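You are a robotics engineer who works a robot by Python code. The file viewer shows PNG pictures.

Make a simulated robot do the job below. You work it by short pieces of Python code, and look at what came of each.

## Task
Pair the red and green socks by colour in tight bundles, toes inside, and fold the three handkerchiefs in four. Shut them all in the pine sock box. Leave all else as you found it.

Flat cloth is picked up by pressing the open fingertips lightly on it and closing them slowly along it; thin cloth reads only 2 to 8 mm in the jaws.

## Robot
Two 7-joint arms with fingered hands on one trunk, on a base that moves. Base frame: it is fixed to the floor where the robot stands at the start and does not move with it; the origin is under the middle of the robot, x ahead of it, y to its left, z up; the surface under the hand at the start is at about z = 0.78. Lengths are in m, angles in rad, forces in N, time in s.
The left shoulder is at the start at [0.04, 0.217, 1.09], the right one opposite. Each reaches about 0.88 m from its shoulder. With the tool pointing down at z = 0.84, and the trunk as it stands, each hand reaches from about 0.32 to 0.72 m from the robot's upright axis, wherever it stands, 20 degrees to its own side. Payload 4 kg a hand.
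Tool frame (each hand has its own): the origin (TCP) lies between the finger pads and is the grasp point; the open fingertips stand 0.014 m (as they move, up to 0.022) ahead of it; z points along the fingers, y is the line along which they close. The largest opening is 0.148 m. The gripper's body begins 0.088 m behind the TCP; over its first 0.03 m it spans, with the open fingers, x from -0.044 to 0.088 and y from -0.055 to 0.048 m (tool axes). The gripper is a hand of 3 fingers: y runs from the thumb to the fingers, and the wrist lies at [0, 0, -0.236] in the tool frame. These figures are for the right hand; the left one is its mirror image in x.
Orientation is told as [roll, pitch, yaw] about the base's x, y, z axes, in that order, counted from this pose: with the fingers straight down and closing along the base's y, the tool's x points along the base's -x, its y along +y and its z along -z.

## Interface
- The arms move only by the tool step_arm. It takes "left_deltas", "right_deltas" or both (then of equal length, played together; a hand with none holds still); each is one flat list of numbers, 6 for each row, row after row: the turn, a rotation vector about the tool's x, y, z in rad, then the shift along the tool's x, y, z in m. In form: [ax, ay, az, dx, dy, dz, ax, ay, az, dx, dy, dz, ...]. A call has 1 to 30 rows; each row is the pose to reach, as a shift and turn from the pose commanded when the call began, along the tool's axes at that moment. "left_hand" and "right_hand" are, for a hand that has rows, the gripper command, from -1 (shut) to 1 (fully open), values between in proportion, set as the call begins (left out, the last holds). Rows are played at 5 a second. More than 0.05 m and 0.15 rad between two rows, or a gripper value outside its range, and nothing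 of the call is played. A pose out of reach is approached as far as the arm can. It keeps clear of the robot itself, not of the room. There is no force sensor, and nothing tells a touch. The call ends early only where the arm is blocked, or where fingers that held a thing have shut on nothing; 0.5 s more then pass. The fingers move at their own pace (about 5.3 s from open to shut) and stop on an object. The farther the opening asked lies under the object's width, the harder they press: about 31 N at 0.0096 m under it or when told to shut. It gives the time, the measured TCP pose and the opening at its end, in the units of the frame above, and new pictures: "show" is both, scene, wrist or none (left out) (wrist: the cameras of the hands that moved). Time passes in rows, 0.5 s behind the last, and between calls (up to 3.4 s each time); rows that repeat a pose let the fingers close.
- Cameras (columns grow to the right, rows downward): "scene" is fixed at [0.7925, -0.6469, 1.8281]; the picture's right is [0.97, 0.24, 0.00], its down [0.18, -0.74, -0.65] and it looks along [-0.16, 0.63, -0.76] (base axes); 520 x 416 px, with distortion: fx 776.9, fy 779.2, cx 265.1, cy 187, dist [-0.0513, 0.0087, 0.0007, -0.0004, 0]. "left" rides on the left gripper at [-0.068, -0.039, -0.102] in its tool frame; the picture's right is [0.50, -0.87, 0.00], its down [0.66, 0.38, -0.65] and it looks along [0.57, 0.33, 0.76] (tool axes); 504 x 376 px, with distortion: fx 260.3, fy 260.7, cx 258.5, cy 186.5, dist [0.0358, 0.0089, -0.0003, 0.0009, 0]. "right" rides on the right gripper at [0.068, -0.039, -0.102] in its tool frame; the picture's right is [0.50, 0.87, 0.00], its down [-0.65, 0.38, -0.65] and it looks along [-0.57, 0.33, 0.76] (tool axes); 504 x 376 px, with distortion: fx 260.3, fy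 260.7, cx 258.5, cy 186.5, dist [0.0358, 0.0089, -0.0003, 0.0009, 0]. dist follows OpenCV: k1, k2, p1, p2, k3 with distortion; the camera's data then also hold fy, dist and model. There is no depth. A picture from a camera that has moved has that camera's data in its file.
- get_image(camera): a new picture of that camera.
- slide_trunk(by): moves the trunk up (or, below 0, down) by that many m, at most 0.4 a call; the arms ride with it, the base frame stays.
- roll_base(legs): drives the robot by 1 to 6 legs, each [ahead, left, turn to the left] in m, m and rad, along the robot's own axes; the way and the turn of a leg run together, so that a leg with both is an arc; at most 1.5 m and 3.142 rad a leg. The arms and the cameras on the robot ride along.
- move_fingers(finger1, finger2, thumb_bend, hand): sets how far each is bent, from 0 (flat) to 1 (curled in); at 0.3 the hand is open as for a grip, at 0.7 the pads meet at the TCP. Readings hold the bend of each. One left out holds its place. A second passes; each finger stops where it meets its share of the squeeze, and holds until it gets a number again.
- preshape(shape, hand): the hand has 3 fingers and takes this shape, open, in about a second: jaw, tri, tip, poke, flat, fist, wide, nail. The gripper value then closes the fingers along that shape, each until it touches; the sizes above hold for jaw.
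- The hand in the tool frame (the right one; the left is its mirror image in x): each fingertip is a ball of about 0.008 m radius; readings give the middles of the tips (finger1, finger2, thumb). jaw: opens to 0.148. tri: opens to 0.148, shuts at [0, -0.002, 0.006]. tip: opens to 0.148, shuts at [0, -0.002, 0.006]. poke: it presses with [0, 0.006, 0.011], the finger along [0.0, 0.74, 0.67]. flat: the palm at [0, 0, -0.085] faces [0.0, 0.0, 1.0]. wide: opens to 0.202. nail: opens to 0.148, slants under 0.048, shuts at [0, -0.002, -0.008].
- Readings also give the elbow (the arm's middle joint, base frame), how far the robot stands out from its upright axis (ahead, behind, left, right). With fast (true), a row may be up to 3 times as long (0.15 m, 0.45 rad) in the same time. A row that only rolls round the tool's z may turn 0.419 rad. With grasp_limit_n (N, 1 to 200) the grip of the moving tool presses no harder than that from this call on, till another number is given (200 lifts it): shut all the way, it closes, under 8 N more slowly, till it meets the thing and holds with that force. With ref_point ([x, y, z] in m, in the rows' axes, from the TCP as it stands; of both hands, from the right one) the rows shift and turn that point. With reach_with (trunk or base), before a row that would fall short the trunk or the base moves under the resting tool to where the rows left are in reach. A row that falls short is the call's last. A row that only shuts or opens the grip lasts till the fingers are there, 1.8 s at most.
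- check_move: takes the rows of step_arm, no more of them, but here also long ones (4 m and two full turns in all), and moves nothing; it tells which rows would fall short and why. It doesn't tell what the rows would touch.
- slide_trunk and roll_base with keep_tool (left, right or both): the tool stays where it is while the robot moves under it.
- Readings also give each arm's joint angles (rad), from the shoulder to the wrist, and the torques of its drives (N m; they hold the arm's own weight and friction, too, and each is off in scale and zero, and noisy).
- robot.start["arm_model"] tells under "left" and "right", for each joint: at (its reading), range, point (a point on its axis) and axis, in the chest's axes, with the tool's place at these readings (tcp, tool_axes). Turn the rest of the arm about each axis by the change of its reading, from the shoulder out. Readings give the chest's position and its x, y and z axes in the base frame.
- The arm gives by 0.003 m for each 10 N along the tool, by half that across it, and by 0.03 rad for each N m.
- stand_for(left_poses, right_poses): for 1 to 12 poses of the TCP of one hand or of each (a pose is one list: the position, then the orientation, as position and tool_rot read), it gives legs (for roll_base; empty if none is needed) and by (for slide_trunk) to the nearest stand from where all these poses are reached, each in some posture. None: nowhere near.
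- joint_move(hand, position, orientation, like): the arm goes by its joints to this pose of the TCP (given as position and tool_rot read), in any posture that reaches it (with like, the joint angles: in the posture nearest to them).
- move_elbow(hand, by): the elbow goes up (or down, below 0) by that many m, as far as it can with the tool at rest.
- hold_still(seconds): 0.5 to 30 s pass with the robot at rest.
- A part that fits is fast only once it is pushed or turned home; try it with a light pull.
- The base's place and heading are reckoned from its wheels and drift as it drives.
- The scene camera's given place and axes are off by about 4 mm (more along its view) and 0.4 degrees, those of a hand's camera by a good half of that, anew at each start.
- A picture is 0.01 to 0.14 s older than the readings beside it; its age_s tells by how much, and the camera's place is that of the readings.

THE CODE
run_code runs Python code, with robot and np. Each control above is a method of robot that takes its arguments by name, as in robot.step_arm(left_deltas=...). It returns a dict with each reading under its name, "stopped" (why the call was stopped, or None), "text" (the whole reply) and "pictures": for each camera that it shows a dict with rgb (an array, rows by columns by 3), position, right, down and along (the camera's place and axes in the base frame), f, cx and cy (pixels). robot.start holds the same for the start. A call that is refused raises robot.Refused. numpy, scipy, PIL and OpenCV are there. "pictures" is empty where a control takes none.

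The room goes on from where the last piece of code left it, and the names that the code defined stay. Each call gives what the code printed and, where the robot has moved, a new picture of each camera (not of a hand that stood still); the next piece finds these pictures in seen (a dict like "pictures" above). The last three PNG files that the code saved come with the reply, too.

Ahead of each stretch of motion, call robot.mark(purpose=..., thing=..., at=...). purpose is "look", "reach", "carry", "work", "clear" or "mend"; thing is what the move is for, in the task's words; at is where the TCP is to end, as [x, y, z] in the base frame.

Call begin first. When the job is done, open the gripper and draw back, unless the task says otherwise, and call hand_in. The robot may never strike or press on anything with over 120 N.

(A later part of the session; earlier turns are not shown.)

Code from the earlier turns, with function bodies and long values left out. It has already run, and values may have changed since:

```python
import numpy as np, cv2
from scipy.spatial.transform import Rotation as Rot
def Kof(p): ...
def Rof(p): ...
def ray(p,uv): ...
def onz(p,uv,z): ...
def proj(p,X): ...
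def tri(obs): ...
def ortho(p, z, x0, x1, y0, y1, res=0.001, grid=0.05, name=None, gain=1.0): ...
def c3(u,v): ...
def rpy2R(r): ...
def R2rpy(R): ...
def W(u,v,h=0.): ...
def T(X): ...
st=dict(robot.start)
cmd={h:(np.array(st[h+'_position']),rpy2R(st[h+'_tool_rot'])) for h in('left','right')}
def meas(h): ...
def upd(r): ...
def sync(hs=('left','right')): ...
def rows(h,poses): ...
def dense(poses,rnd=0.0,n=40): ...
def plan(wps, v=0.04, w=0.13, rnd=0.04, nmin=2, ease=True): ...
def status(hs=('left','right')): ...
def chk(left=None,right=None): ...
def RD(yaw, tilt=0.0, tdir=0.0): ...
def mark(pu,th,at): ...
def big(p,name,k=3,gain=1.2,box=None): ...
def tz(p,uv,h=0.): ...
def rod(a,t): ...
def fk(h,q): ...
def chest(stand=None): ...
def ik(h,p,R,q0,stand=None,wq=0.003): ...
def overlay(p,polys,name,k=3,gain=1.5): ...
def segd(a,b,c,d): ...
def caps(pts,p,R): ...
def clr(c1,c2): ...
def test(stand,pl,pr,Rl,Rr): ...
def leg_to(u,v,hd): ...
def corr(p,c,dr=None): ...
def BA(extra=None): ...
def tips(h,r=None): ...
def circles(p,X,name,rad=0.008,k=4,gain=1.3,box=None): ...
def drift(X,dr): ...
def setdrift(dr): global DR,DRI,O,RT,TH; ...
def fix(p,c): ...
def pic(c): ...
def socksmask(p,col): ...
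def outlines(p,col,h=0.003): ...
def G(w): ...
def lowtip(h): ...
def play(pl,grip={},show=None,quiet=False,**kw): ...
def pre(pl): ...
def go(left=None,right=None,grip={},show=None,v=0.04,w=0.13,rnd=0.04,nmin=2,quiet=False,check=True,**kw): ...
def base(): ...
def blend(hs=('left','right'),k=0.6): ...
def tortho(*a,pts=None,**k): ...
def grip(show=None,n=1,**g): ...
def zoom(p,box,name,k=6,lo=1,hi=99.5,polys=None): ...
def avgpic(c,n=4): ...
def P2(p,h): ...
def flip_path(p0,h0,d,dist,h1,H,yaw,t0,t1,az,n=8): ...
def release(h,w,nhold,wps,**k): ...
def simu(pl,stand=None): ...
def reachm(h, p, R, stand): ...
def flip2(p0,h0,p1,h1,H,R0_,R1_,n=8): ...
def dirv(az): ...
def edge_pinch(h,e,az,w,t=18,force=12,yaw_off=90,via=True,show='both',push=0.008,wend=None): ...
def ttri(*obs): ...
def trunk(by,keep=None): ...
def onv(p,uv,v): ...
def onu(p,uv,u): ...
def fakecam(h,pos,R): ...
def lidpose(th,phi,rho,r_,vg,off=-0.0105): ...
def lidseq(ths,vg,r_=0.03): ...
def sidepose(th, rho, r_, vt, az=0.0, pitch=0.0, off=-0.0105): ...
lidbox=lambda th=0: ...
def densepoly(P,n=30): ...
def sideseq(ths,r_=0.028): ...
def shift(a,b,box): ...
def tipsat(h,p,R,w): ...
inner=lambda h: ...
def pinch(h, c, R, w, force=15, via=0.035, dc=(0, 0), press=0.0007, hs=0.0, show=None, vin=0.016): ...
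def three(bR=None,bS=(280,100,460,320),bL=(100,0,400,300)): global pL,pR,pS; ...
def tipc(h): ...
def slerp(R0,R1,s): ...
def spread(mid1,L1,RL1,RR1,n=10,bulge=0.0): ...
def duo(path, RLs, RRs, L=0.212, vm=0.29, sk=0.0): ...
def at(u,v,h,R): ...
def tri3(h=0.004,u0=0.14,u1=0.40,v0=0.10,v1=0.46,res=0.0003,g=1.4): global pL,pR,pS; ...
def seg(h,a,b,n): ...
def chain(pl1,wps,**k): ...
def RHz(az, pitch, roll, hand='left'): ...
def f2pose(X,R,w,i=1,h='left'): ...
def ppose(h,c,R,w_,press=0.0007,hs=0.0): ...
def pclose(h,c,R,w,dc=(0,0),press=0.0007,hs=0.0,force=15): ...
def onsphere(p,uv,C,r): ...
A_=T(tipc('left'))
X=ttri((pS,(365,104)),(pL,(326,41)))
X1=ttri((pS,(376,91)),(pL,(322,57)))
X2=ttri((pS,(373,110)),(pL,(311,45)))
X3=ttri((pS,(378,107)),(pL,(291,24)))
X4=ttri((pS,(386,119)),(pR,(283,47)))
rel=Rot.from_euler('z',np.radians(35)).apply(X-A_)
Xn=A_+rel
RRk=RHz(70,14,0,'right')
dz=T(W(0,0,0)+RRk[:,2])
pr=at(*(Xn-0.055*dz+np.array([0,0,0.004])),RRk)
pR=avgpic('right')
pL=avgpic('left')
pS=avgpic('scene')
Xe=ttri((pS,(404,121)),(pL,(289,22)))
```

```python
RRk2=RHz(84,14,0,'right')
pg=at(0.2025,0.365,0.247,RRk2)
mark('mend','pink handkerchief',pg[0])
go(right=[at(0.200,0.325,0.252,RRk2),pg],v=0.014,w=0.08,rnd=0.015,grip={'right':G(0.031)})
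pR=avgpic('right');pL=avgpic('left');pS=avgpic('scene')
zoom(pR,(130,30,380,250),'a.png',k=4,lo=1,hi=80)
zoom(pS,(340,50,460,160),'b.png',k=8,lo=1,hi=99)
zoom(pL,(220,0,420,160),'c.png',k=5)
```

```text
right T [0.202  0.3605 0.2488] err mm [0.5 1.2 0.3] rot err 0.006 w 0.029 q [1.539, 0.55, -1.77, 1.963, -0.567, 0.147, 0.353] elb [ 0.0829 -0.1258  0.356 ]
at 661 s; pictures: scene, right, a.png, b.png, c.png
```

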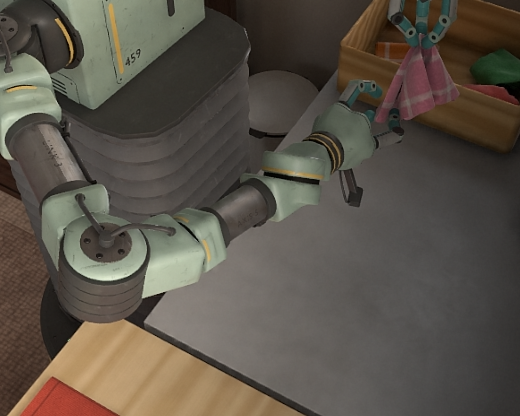

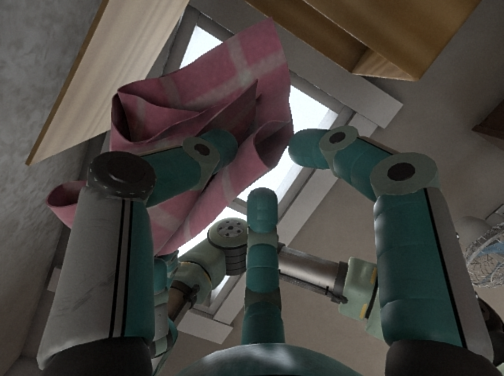

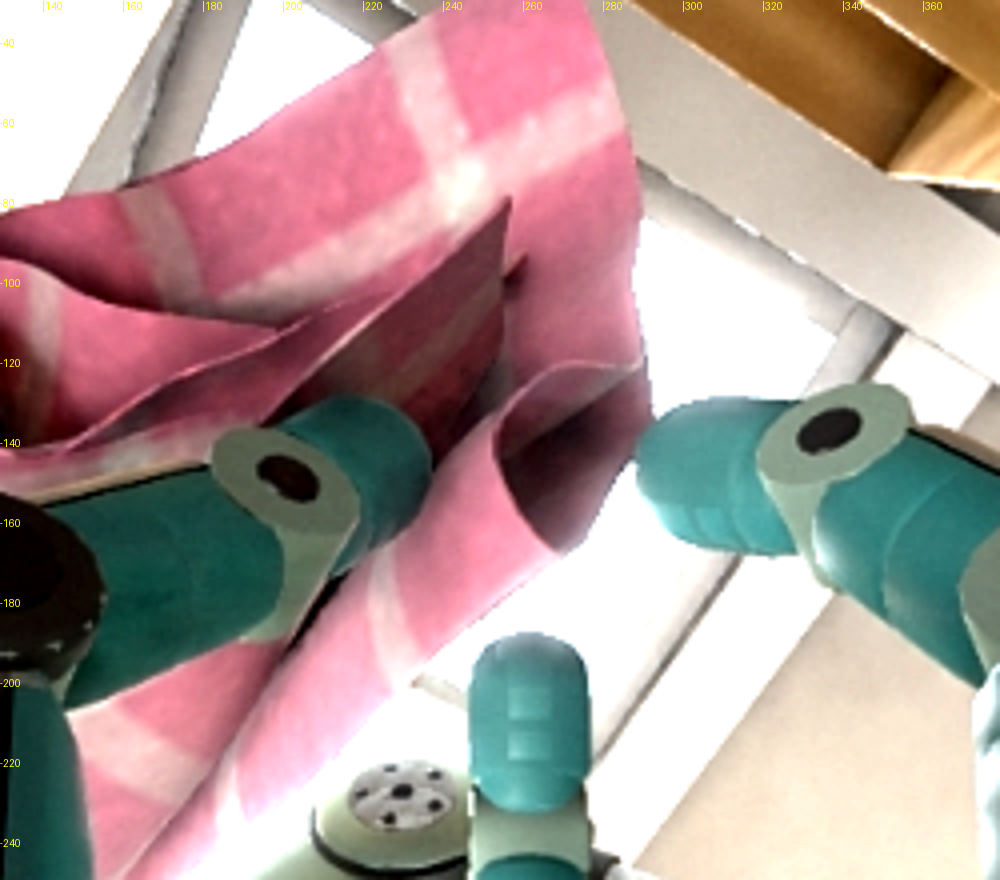

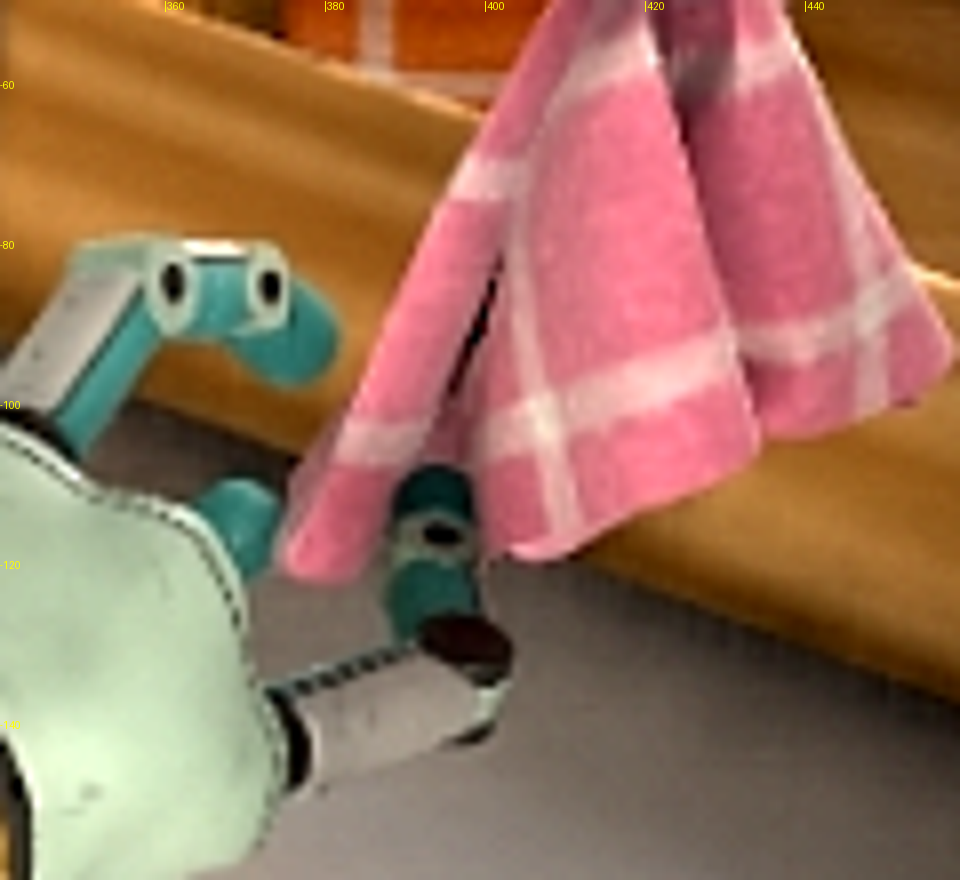

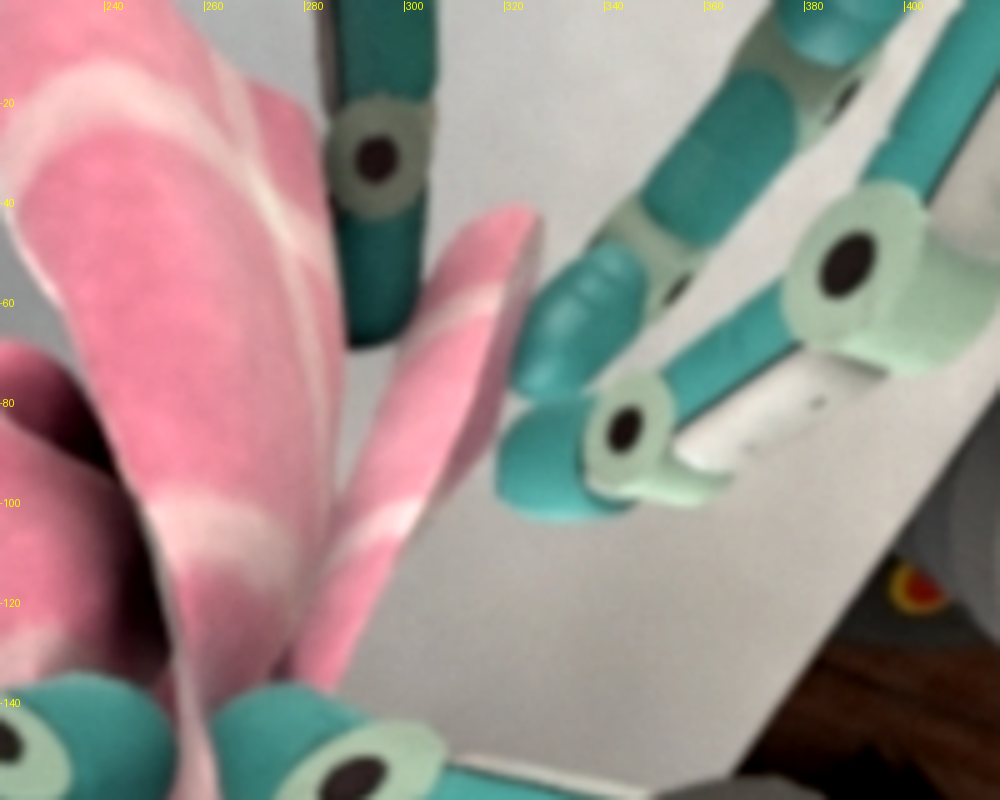

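```python
pl={'right':[at(0.2025+0.0005*i,0.365+0.0003*i,0.247,RRk2) for i in range(1,7)]}
play(pl,grip={'right':-1},grasp_limit_n=15);print(st['right_fingertips'])
pR=avgpic('right');pL=avgpic('left');pS=avgpic('scene')
zoom(pR,(180,80,340,230),'a.png',k=6,lo=1,hi=80)
zoom(pS,(340,50,460,160),'b.png',k=8,lo=1,hi=99)
```

```text
right T [0.2043 0.3607 0.2493] err mm [-0.6 -0.1  0.8] rot err 0.007 w 0.0 q [1.538, 0.546, -1.765, 1.955, -0.569, 0.155, 0.351] elb [ 0.0835 -0.1245  0.3559]
[[0.008, 0.0055, 0.0075], [-0.0059, 0.0047, 0.0072], [-0.0003, -0.0078, 0.0073]]
at 664 s; pictures: scene, right, a.png, b.png
```

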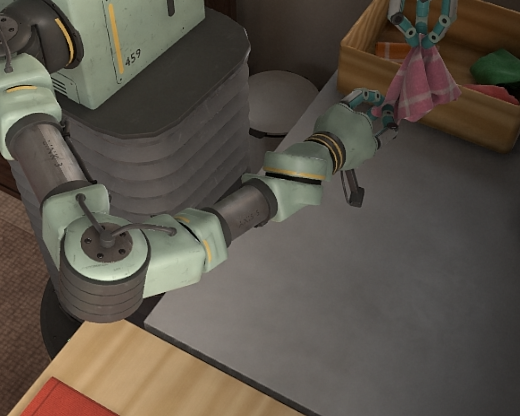

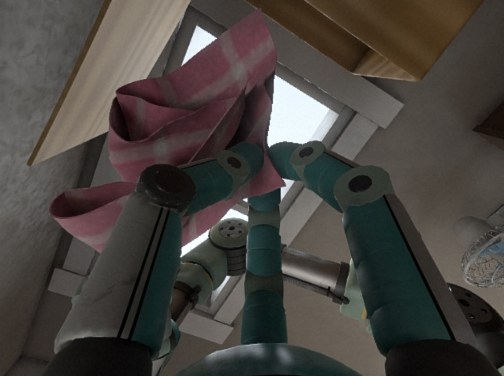

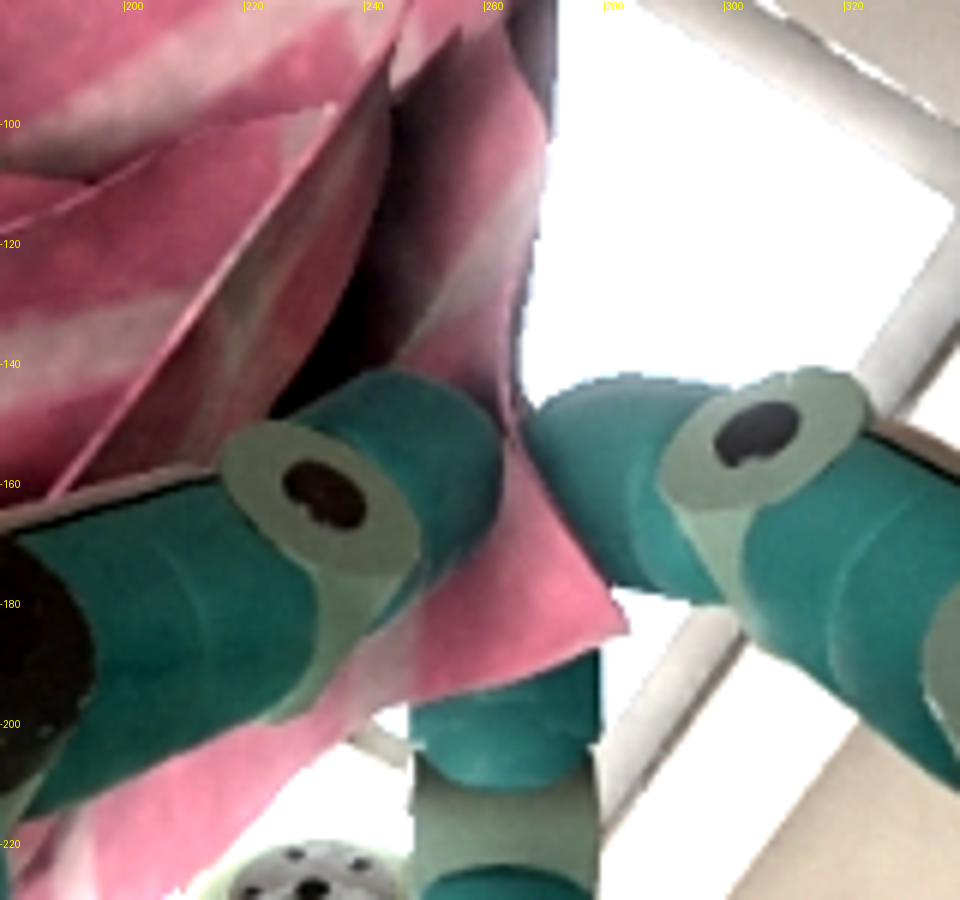

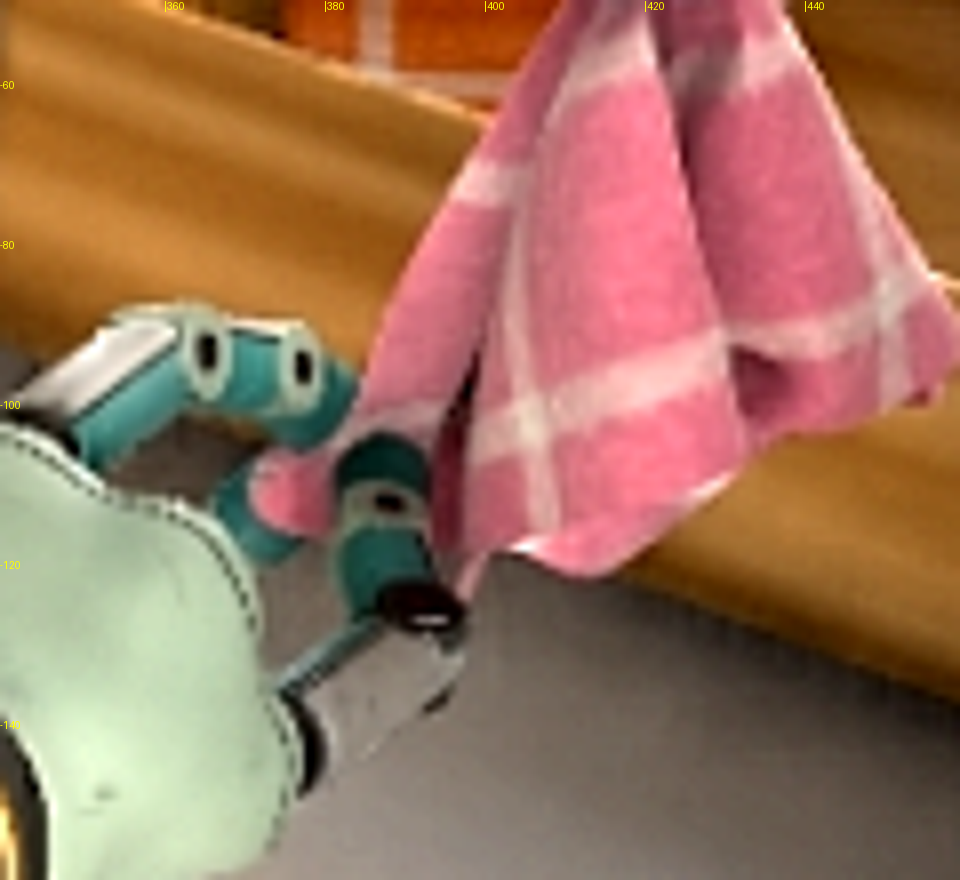

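```python
wr_=[at(0.208,0.325,0.275,RHz(84,22,0,'right')),at(0.222,0.29,0.33,RHz(84,34,0,'right'))]
pl=plan({'right':wr_},v=0.022,w=0.1,rnd=0.03);print(pre(pl));simu(pl)
mark('mend','pink handkerchief',wr_[-1][0]);play(pl)
RLa2=RHz(-70,22,0)
wl=[at(0.235,0.405,0.37,cmd['left'][1]),at(0.235,0.44,0.385,RD(-35,15,-60)),at(0.22,0.46,0.34,RD(-10,35,-70))]
wr_=[at(0.222,0.288,0.333,RHz(84,36,0,'right')),at(0.23,0.25,0.37,RHz(84,52,0,'right')),at(0.245,0.215,0.40,RHz(80,68,0,'right'))]
pl1={'left':[cmd['left']]*3,'right':[cmd['right']]*3}
pl=chain(pl1,{'left':wl,'right':wr_},v=0.022,w=0.1,rnd=0.03);ok=pre(pl);print(ok);simu(pl)
if ok:
    play(pl,grip={'left':G(0.04)})
    pR=avgpic('right');pL=avgpic('left');pS=avgpic('scene')
    zoom(pS,(290,70,450,290),'b.png',k=5,lo=1,hi=99)
```

```text
True
[(0, 0, 122), (0, 0, 120), (0, 0, 118), (0, 0, 114), (0, 0, 108), (0, 0, 104), (0, 0, 102), (0, 0, 101)]
{'left': array([ 2.0431,  0.6236, -1.4996,  1.7228, -1.9553,  2.147 , -1.7743]), 'right': array([ 2.088 ,  0.5715, -2.0106,  1.851 , -0.5976,  0.596 ,  0.5052])}
right T [0.2209 0.2853 0.3337] err mm [-0.5  0.4  0.3] rot err 0.004 w 0.0 q [2.096, 0.576, -2.025, 1.874, -0.588, 0.572, 0.508] elb [ 0.0401 -0.1327  0.522 ]
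True
[(0, 0, 101), (0, 0, 101), (0, 0, 101), (0, 0, 107), (0, 0, 117), (0, 0, 131), (0, 0, 148), (0, 0, 163), (0, 0, 174), (0, 0, 184), (0, 0, 195), (0, 0, 206), (0, 0, 218), (0, 0, 227), (0, 0, 232)]
{'left': array([ 1.6808,  1.078 , -1.1371,  1.9694, -1.7203,  1.7162, -1.2028]), 'right': array([ 2.4569,  0.2946, -2.2548,  1.44  , -0.8124,  1.3676,  0.4127])}
left T [0.2182 0.4642 0.3464] err mm [-0.3  1.1  1.5] rot err 0.005 w 0.0408 q [1.677, 1.082, -1.127, 1.991, -1.726, 1.721, -1.187] elb [0.0247 0.7903 0.405 ]
right T [0.2446 0.2137 0.4062] err mm [0.3 0.9 0.6] rot err 0.004 w 0.0 q [2.445, 0.321, -2.213, 1.471, -0.859, 1.361, 0.452] elb [ 0.0031 -0.0466  0.631 ]
at 672 s; pictures: scene, right, left, b.png
```

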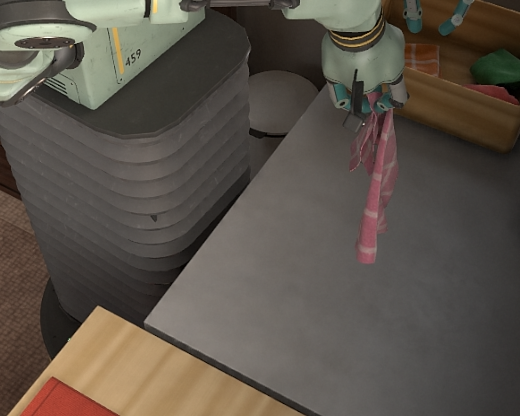

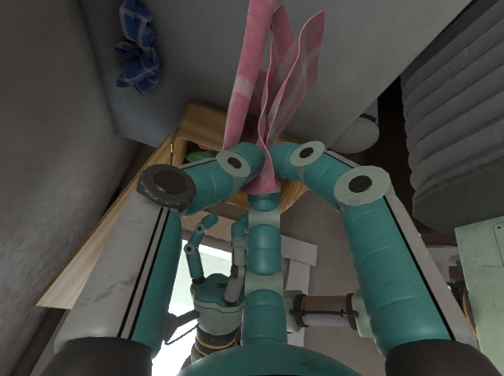

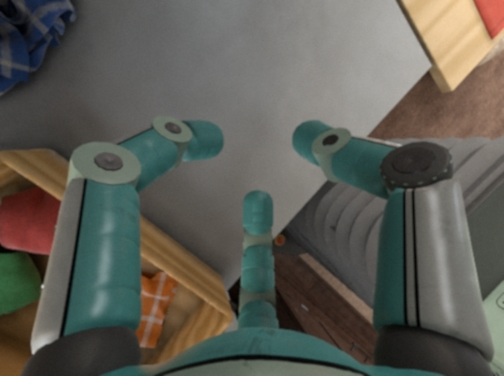

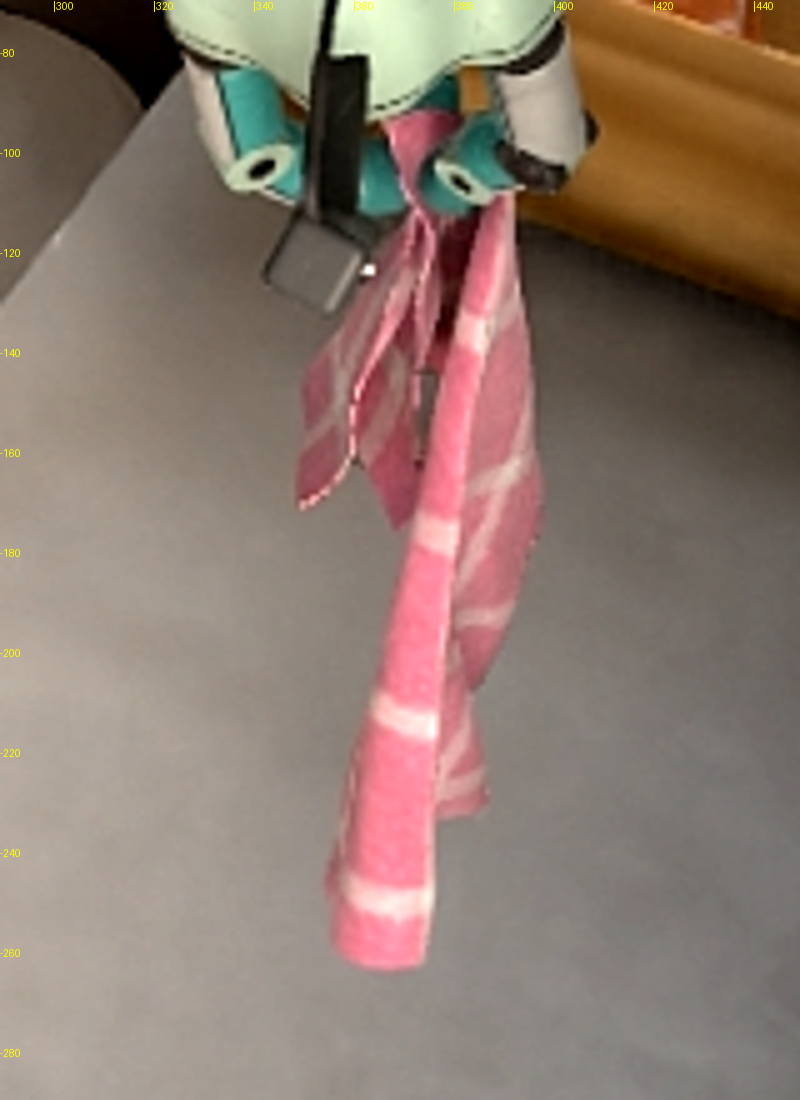

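```python
wr_=[at(0.245+0.035*s,0.215-0.015*s,0.40+0.05*s,RD(80+185*s,22-4*s,80-40*s)) for s in np.linspace(1/6,1,6)]
RLa2=RHz(-60,24,0)
print(T(tipsat('left',W(0,0,0),RLa2,0.04)),T(W(0,0,0)+RLa2@np.array([-0.068,-0.039,-0.102])))
wl=[at(0.21,0.43,0.29,slerp(cmd['left'][1],RLa2,0.5)),at(0.215,0.35,0.245,RLa2)]
pl=plan({'left':wl,'right':wr_},v=0.025,w=0.145,rnd=0.01);print(len(pl['left']));simu(pl)
```

```text
[[-0.0143 -0.0032 -0.0246]
 [-0.0045 -0.0203  0.0197]
 [ 0.027   0.0093 -0.0024]] [-0.0266  0.1242 -0.0206]
25
[(0, 0, 232), (0, 0, 233), (0, 0, 235), (0, 0, 237), (0, 0, 239), (0, 0, 241), (0, 0, 244), (0, 0, 247), (0, 0, 250), (0, 0, 252), (0, 0, 255), (0, 0, 258), (0, 0, 259), (0, 0, 259), (0, 0, 258), (0, 0, 257), (0, 0, 257), (0, 0, 256), (0, 0, 256), (0, 0, 256), (0, 0, 256), (0, 0, 255), (0, 0, 255), (0, 0, 256), (0, 0, 256)]
{'left': array([ 0.9612,  1.0707, -0.9256,  2.391 , -2.259 ,  0.8457,  1.7113]), 'right': array([ 2.3724,  0.2885, -1.9411,  1.2811, -1.3606,  1.6745, -2.7437])}
at 672 s; pictures: none, as the robot has not moved
```

```python
RLa2=RHz(-60,24,58)
wl=[at(0.21,0.43,0.29,slerp(cmd['left'][1],RLa2,0.5)),at(0.215,0.35,0.245,RLa2)]
pl=plan({'left':wl,'right':wr_},v=0.025,w=0.145,rnd=0.01)
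mark('mend','pink handkerchief',wl[-1][0]);play(pl)
pR=avgpic('right');pL=avgpic('left');pS=avgpic('scene')
zoom(pR,(150,0,400,230),'a.png',k=4,lo=1,hi=99)
zoom(pS,(330,70,460,270),'b.png',k=5,lo=1,hi=99)
zoom(pL,(130,0,504,300),'c.png',k=3)
```

```text
left T [0.2129 0.3549 0.2484] err mm [0.7 0.  1. ] rot err 0.005 w 0.0408 q [0.976, 1.086, -0.965, 2.405, -2.283, 0.813, 0.731] elb [0.0008 0.7939 0.278 ]
right T [0.2785 0.1989 0.4566] err mm [-0.1  0.1  0.9] rot err 0.004 w 0.0 q [2.367, 0.305, -1.918, 1.316, -1.381, 1.674, -2.719] elb [ 0.0204 -0.0375  0.619 ]
at 682 s; pictures: scene, right, left, a.png, b.png, c.png
```

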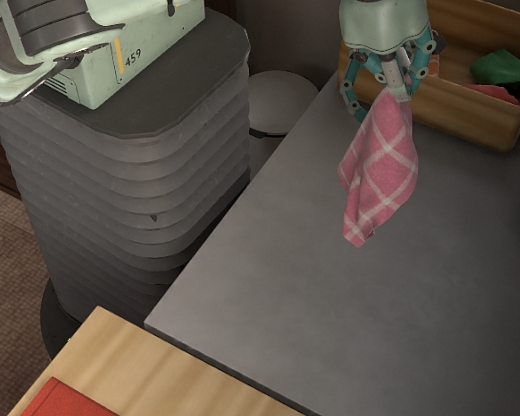

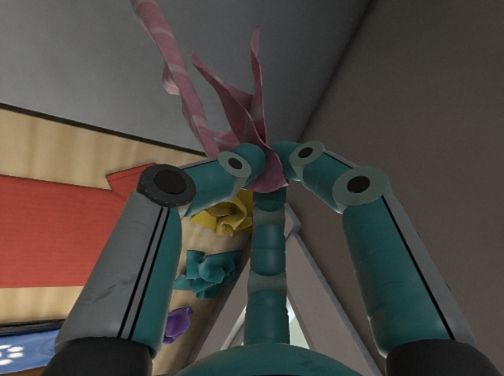

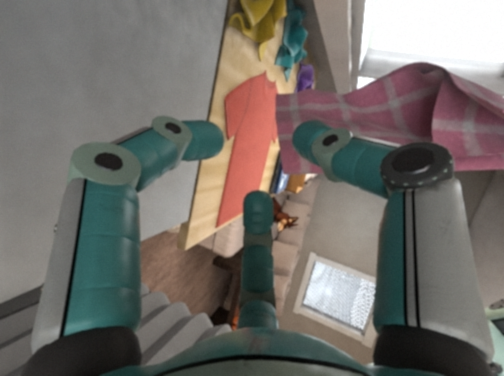

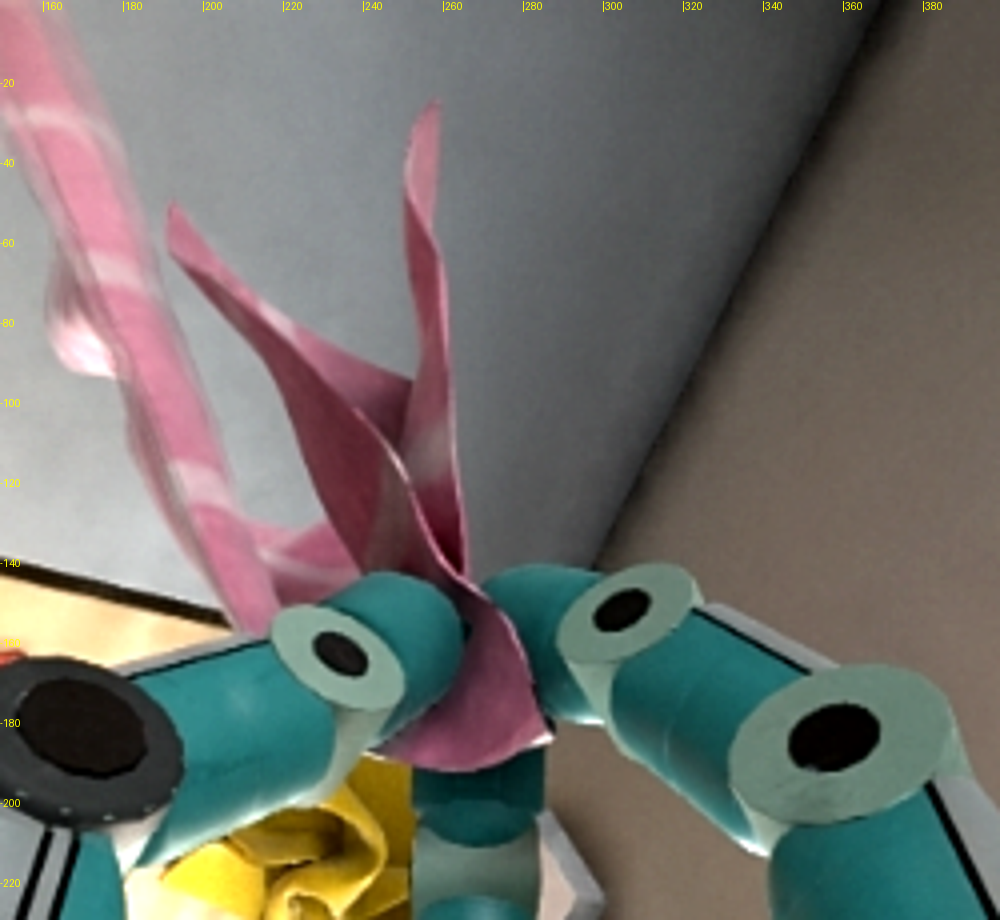

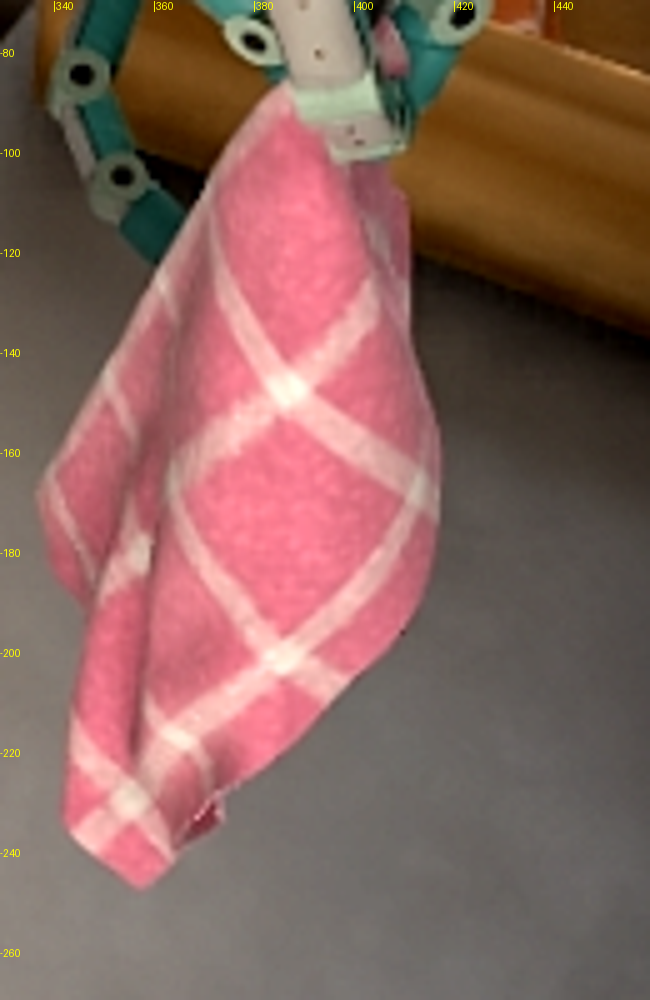

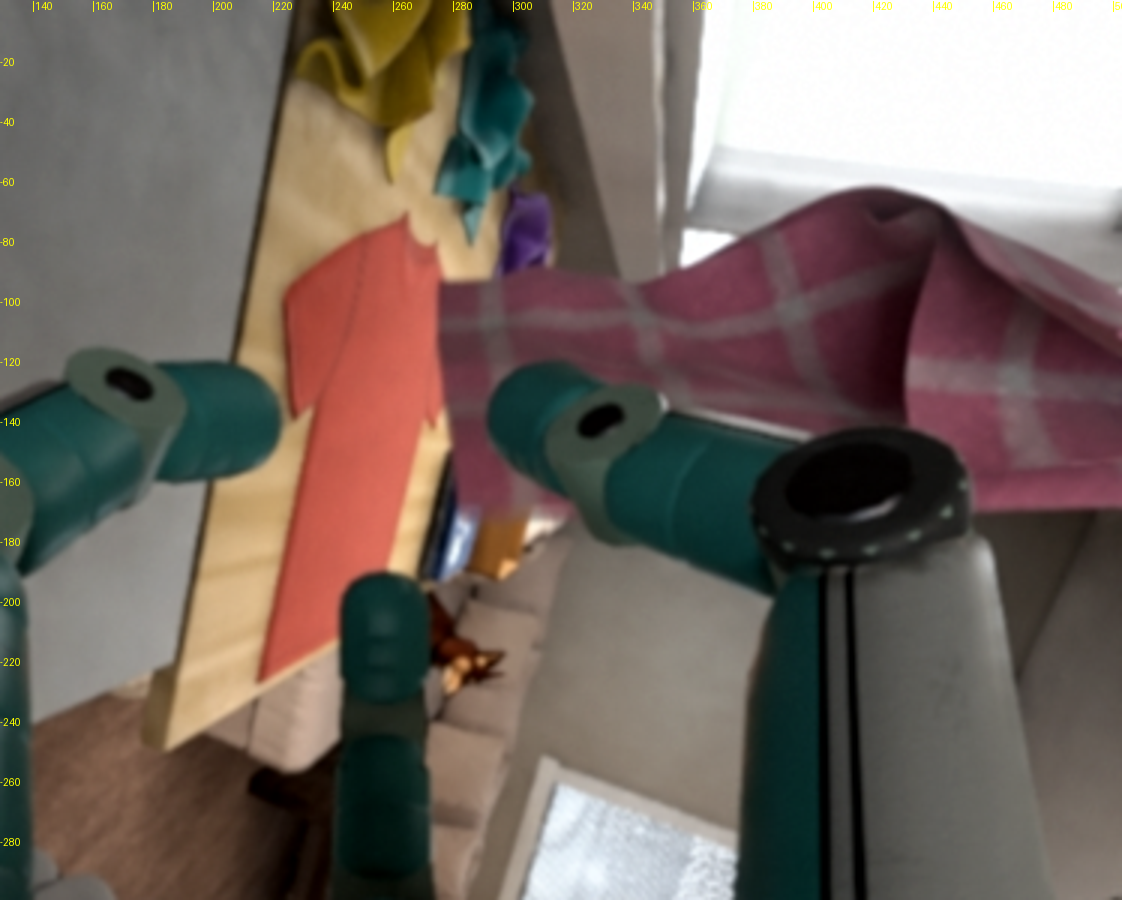

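```python
pR=avgpic('right');pL=avgpic('left');pS=avgpic('scene')
zoom(pL,(250,70,400,200),'a.png',k=7,lo=1,hi=70)
zoom(pS,(325,130,395,255),'b.png',k=8,lo=1,hi=99)
zoom(pR,(110,0,230,120),'c.png',k=7)
X=ttri((pS,(337,170)),(pL,(281,172)));print(proj(pR,W(*X)))
X1=ttri((pS,(357,247)),(pL,(275,94)));print(proj(pR,W(*X1)))
X1=ttri((pS,(374,233)),(pL,(275,94)));print(proj(pR,W(*X1)))
```

```text
[0.1992 0.2351 0.2325] [array([0.7, 0.5]), array([0.1, 1.3])]
[131.1495   2.6087]
[0.2733 0.1623 0.1848] [array([3.2, 1.2]), array([-0.3,  4.2])]
[186.0017  92.4669]
[0.2775 0.1893 0.1925] [array([-2.2, -0.8]), array([ 0.3, -3.1])]
[195.3643  74.7247]
at 682 s; pictures: a.png, b.png, c.png
```

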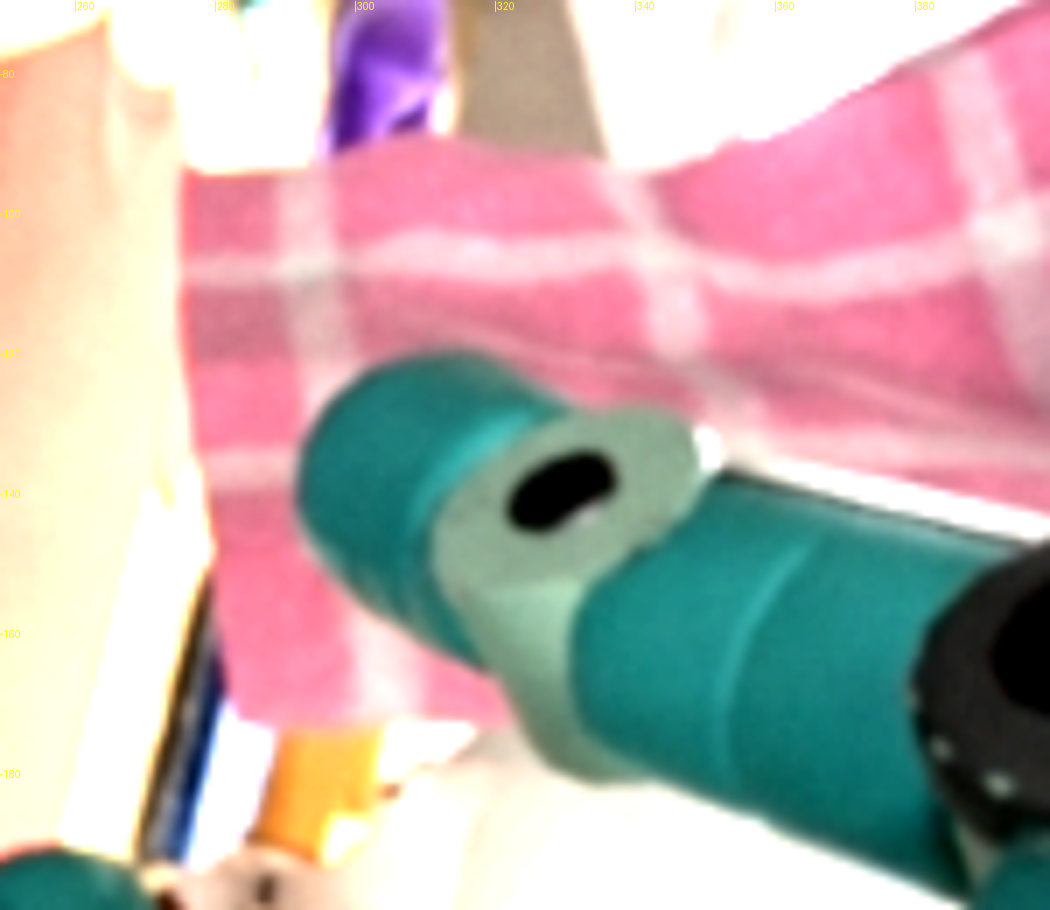

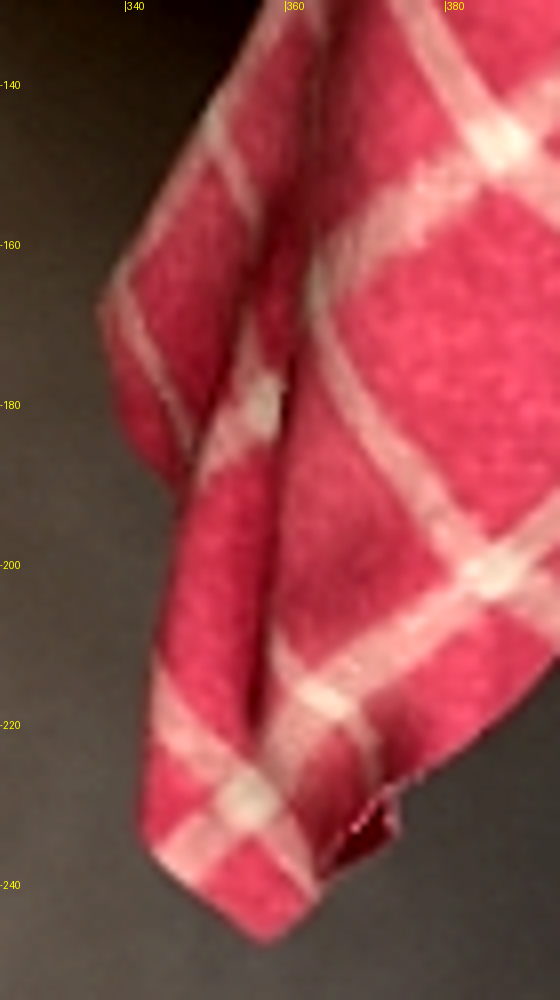

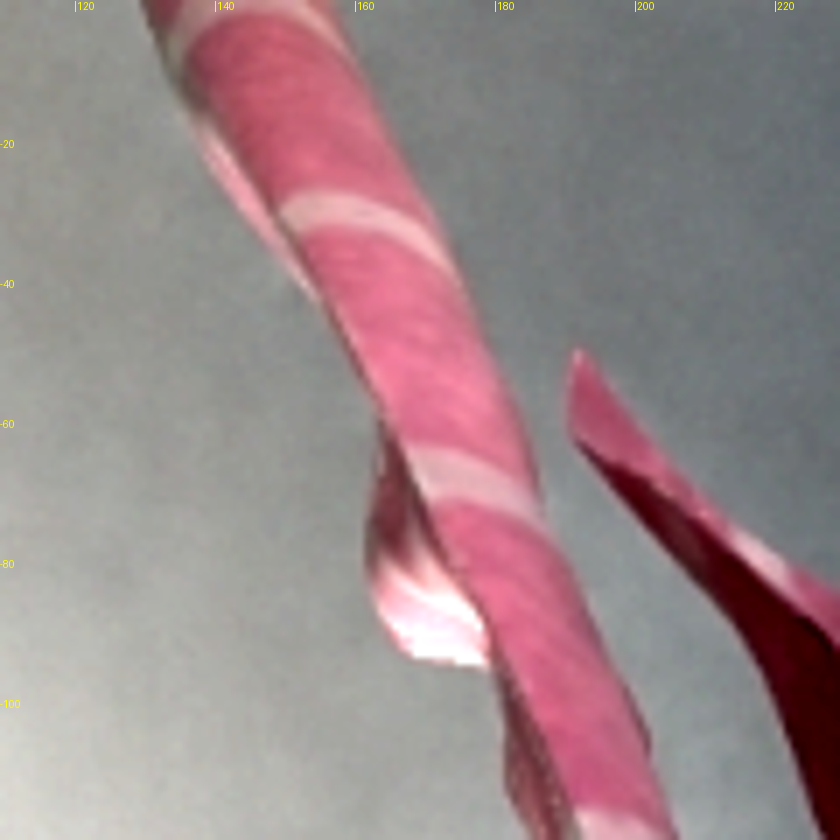

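```python
RLa3=RHz(-54,24,58)
dz=T(W(0,0,0)+RLa3[:,2]);tg=np.array([0.222,0.230,0.241])
wl=[at(*(tg+np.array([-0.036,0.04,0.008])),RLa3),at(*tg,RLa3)]
pl=plan({'left':wl},v=0.018,w=0.1,rnd=0.02);ok=pre(pl);print(ok);simu(pl)
if ok:
    mark('mend','pink handkerchief',wl[-1][0]);play(pl,grip={'left':G(0.046)})
    pR=avgpic('right');pL=avgpic('left');pS=avgpic('scene')
    zoom(pL,(150,60,420,280),'a.png',k=4,polys=[[tipc('left')]])
    zoom(pS,(305,120,395,255),'b.png',k=7,lo=1,hi=99)
```

```text
left hand would fall short: row 5, 6, 7, 8, 9, 10 (row 5: joint 4 at its end (1 is at the shoulder); short by 0.015 m and 0.017 rad; another posture of the arm reaches the last pose; with reach_with the robot looks for a place from which the rows are in reach)
False
[(0, 0, 252), (0, 0, 245), (0, 0, 236), (7, 0, 228), (13, 0, 221), (14, 0, 213), (6, 0, 204), (5, 0, 197), (6, 0, 192), (6, 0, 190)]
{'left': array([ 1.0412,  0.6259, -1.0292,  2.3778, -2.8223,  1.3078,  0.9227]), 'right': array([ 2.3628,  0.2917, -1.9228,  1.2815, -1.3808,  1.6863, -2.7402])}
at 682 s; pictures: scene
```

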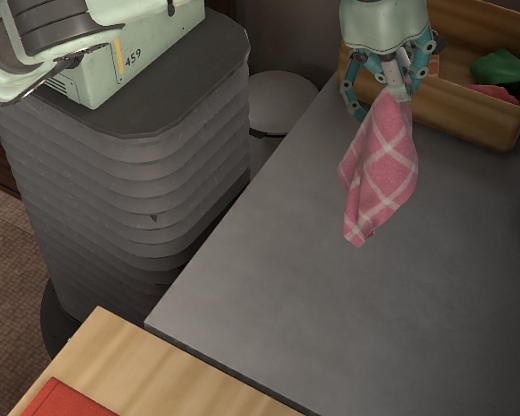

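```python
RLa3=RHz(-60,24,58)
pl=plan({'left':[at(0.238,0.318,0.255,RLa3)],'right':[at(0.315,0.22,0.45,RD(245,18,20))]},v=0.012,w=0.08);ok=pre(pl);print(ok)
if ok:
    mark('mend','pink handkerchief',pl['left'][-1][0]);play(pl,grip={'left':G(0.046)})
    pR=avgpic('right');pL=avgpic('left');pS=avgpic('scene')
    zoom(pL,(200,40,420,240),'a.png',k=5,lo=1,hi=80)
    zoom(pS,(345,90,465,255),'b.png',k=6,lo=1,hi=99)
    zoom(pR,(100,0,230,120),'c.png',k=6)
    print(proj(pL,W(0.257,0.287,0.232)),proj(pS,W(0.257,0.287,0.232)))
```

```text
True
left T [0.236  0.3232 0.258 ] err mm [0.9 0.2 0.6] rot err 0.005 w 0.0462 q [1.045, 0.953, -0.983, 2.335, -2.339, 0.913, 0.738] elb [0.0377 0.7628 0.269 ]
right T [0.3126 0.2198 0.4566] err mm [-0.5  0.6  0.9] rot err 0.003 w 0.0 q [2.36, 0.166, -1.976, 1.162, -1.422, 1.686, -2.416] elb [0.0323 0.0116 0.622 ]
[246.1814 126.8948] [390.1137 162.0912]
at 685 s; pictures: scene, right, left, a.png, b.png, c.png
```

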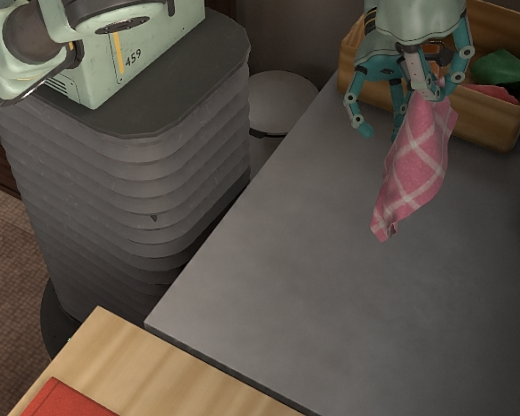

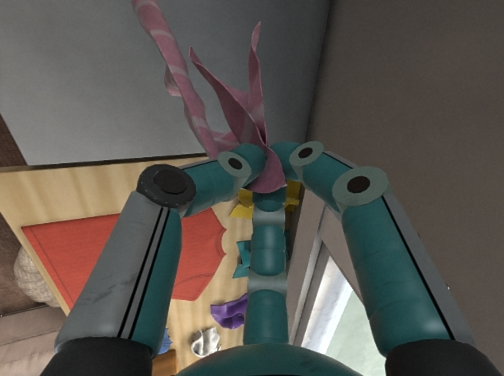

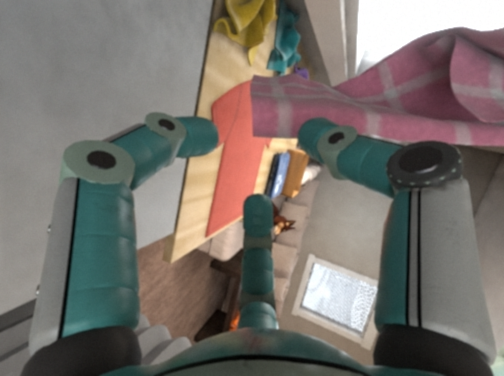

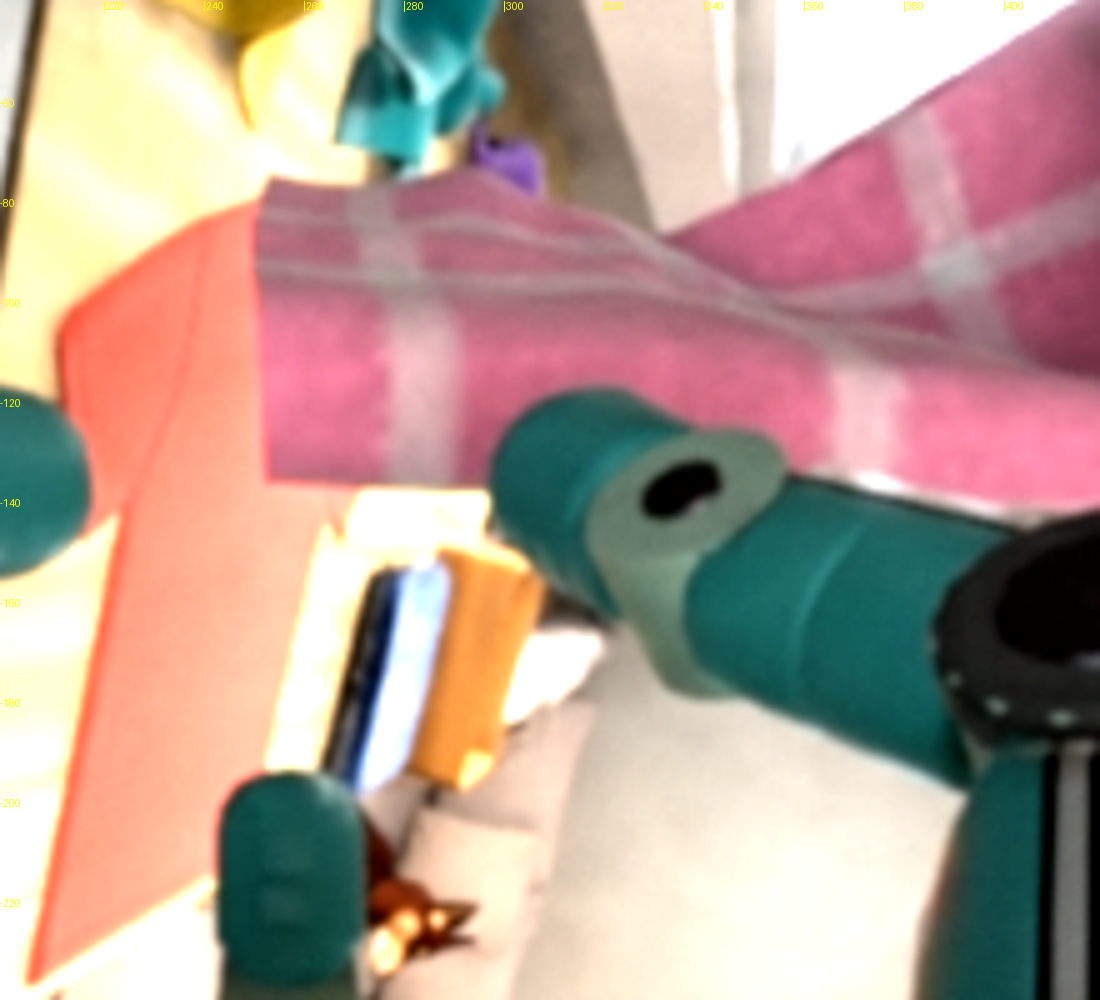

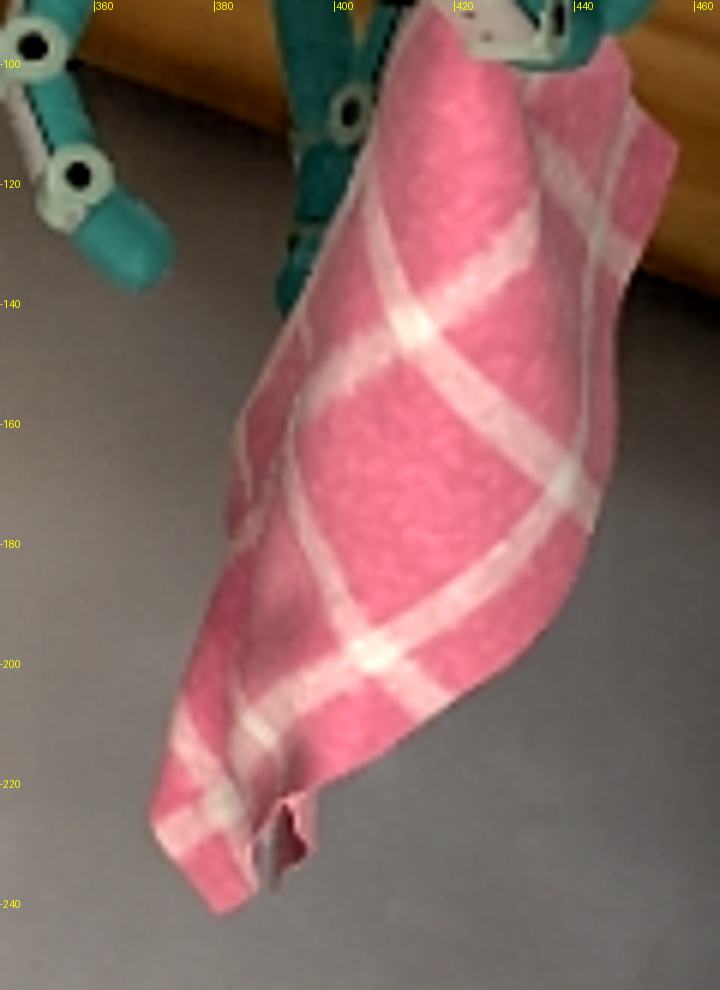

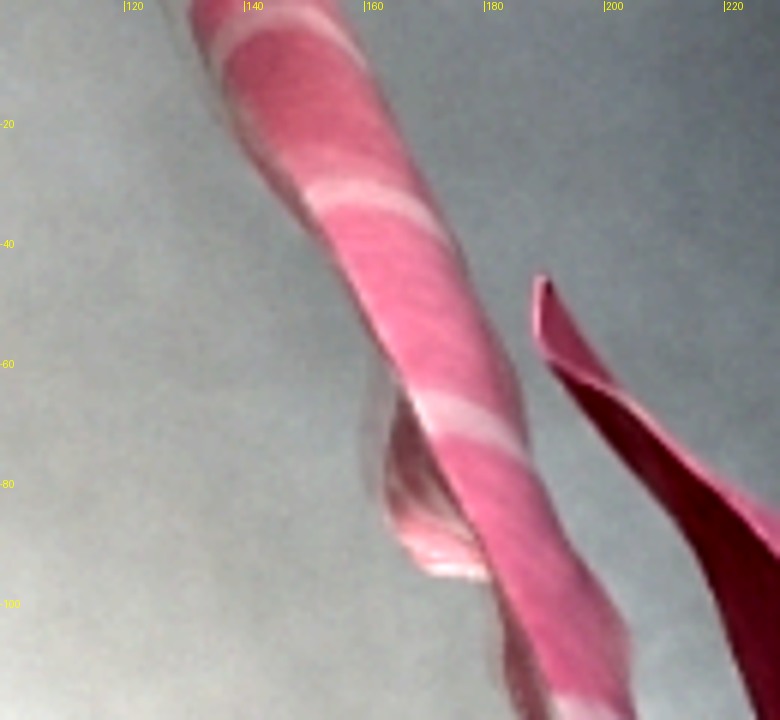

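```python
RLa3=RHz(-54,24,58)
tg=np.array([0.2695,0.2655,0.244])
mark('mend','pink handkerchief',W(*tg))
go(left=[at(*tg,RLa3)],v=0.014,w=0.08)
pR=avgpic('right');pL=avgpic('left');pS=avgpic('scene')
zoom(pL,(150,60,420,280),'a.png',k=4,polys=[[tipc('left')]])
zoom(pS,(345,110,465,225),'b.png',k=7,lo=1,hi=99)
```

```text
left T [0.2672 0.2697 0.2468] err mm [ 0.8 -0.4  0.4] rot err 0.005 w 0.0462 q [1.065, 0.738, -1.042, 2.271, -2.677, 1.096, 0.904] elb [0.0831 0.702  0.246 ]
at 687 s; pictures: scene, left, a.png, b.png
```

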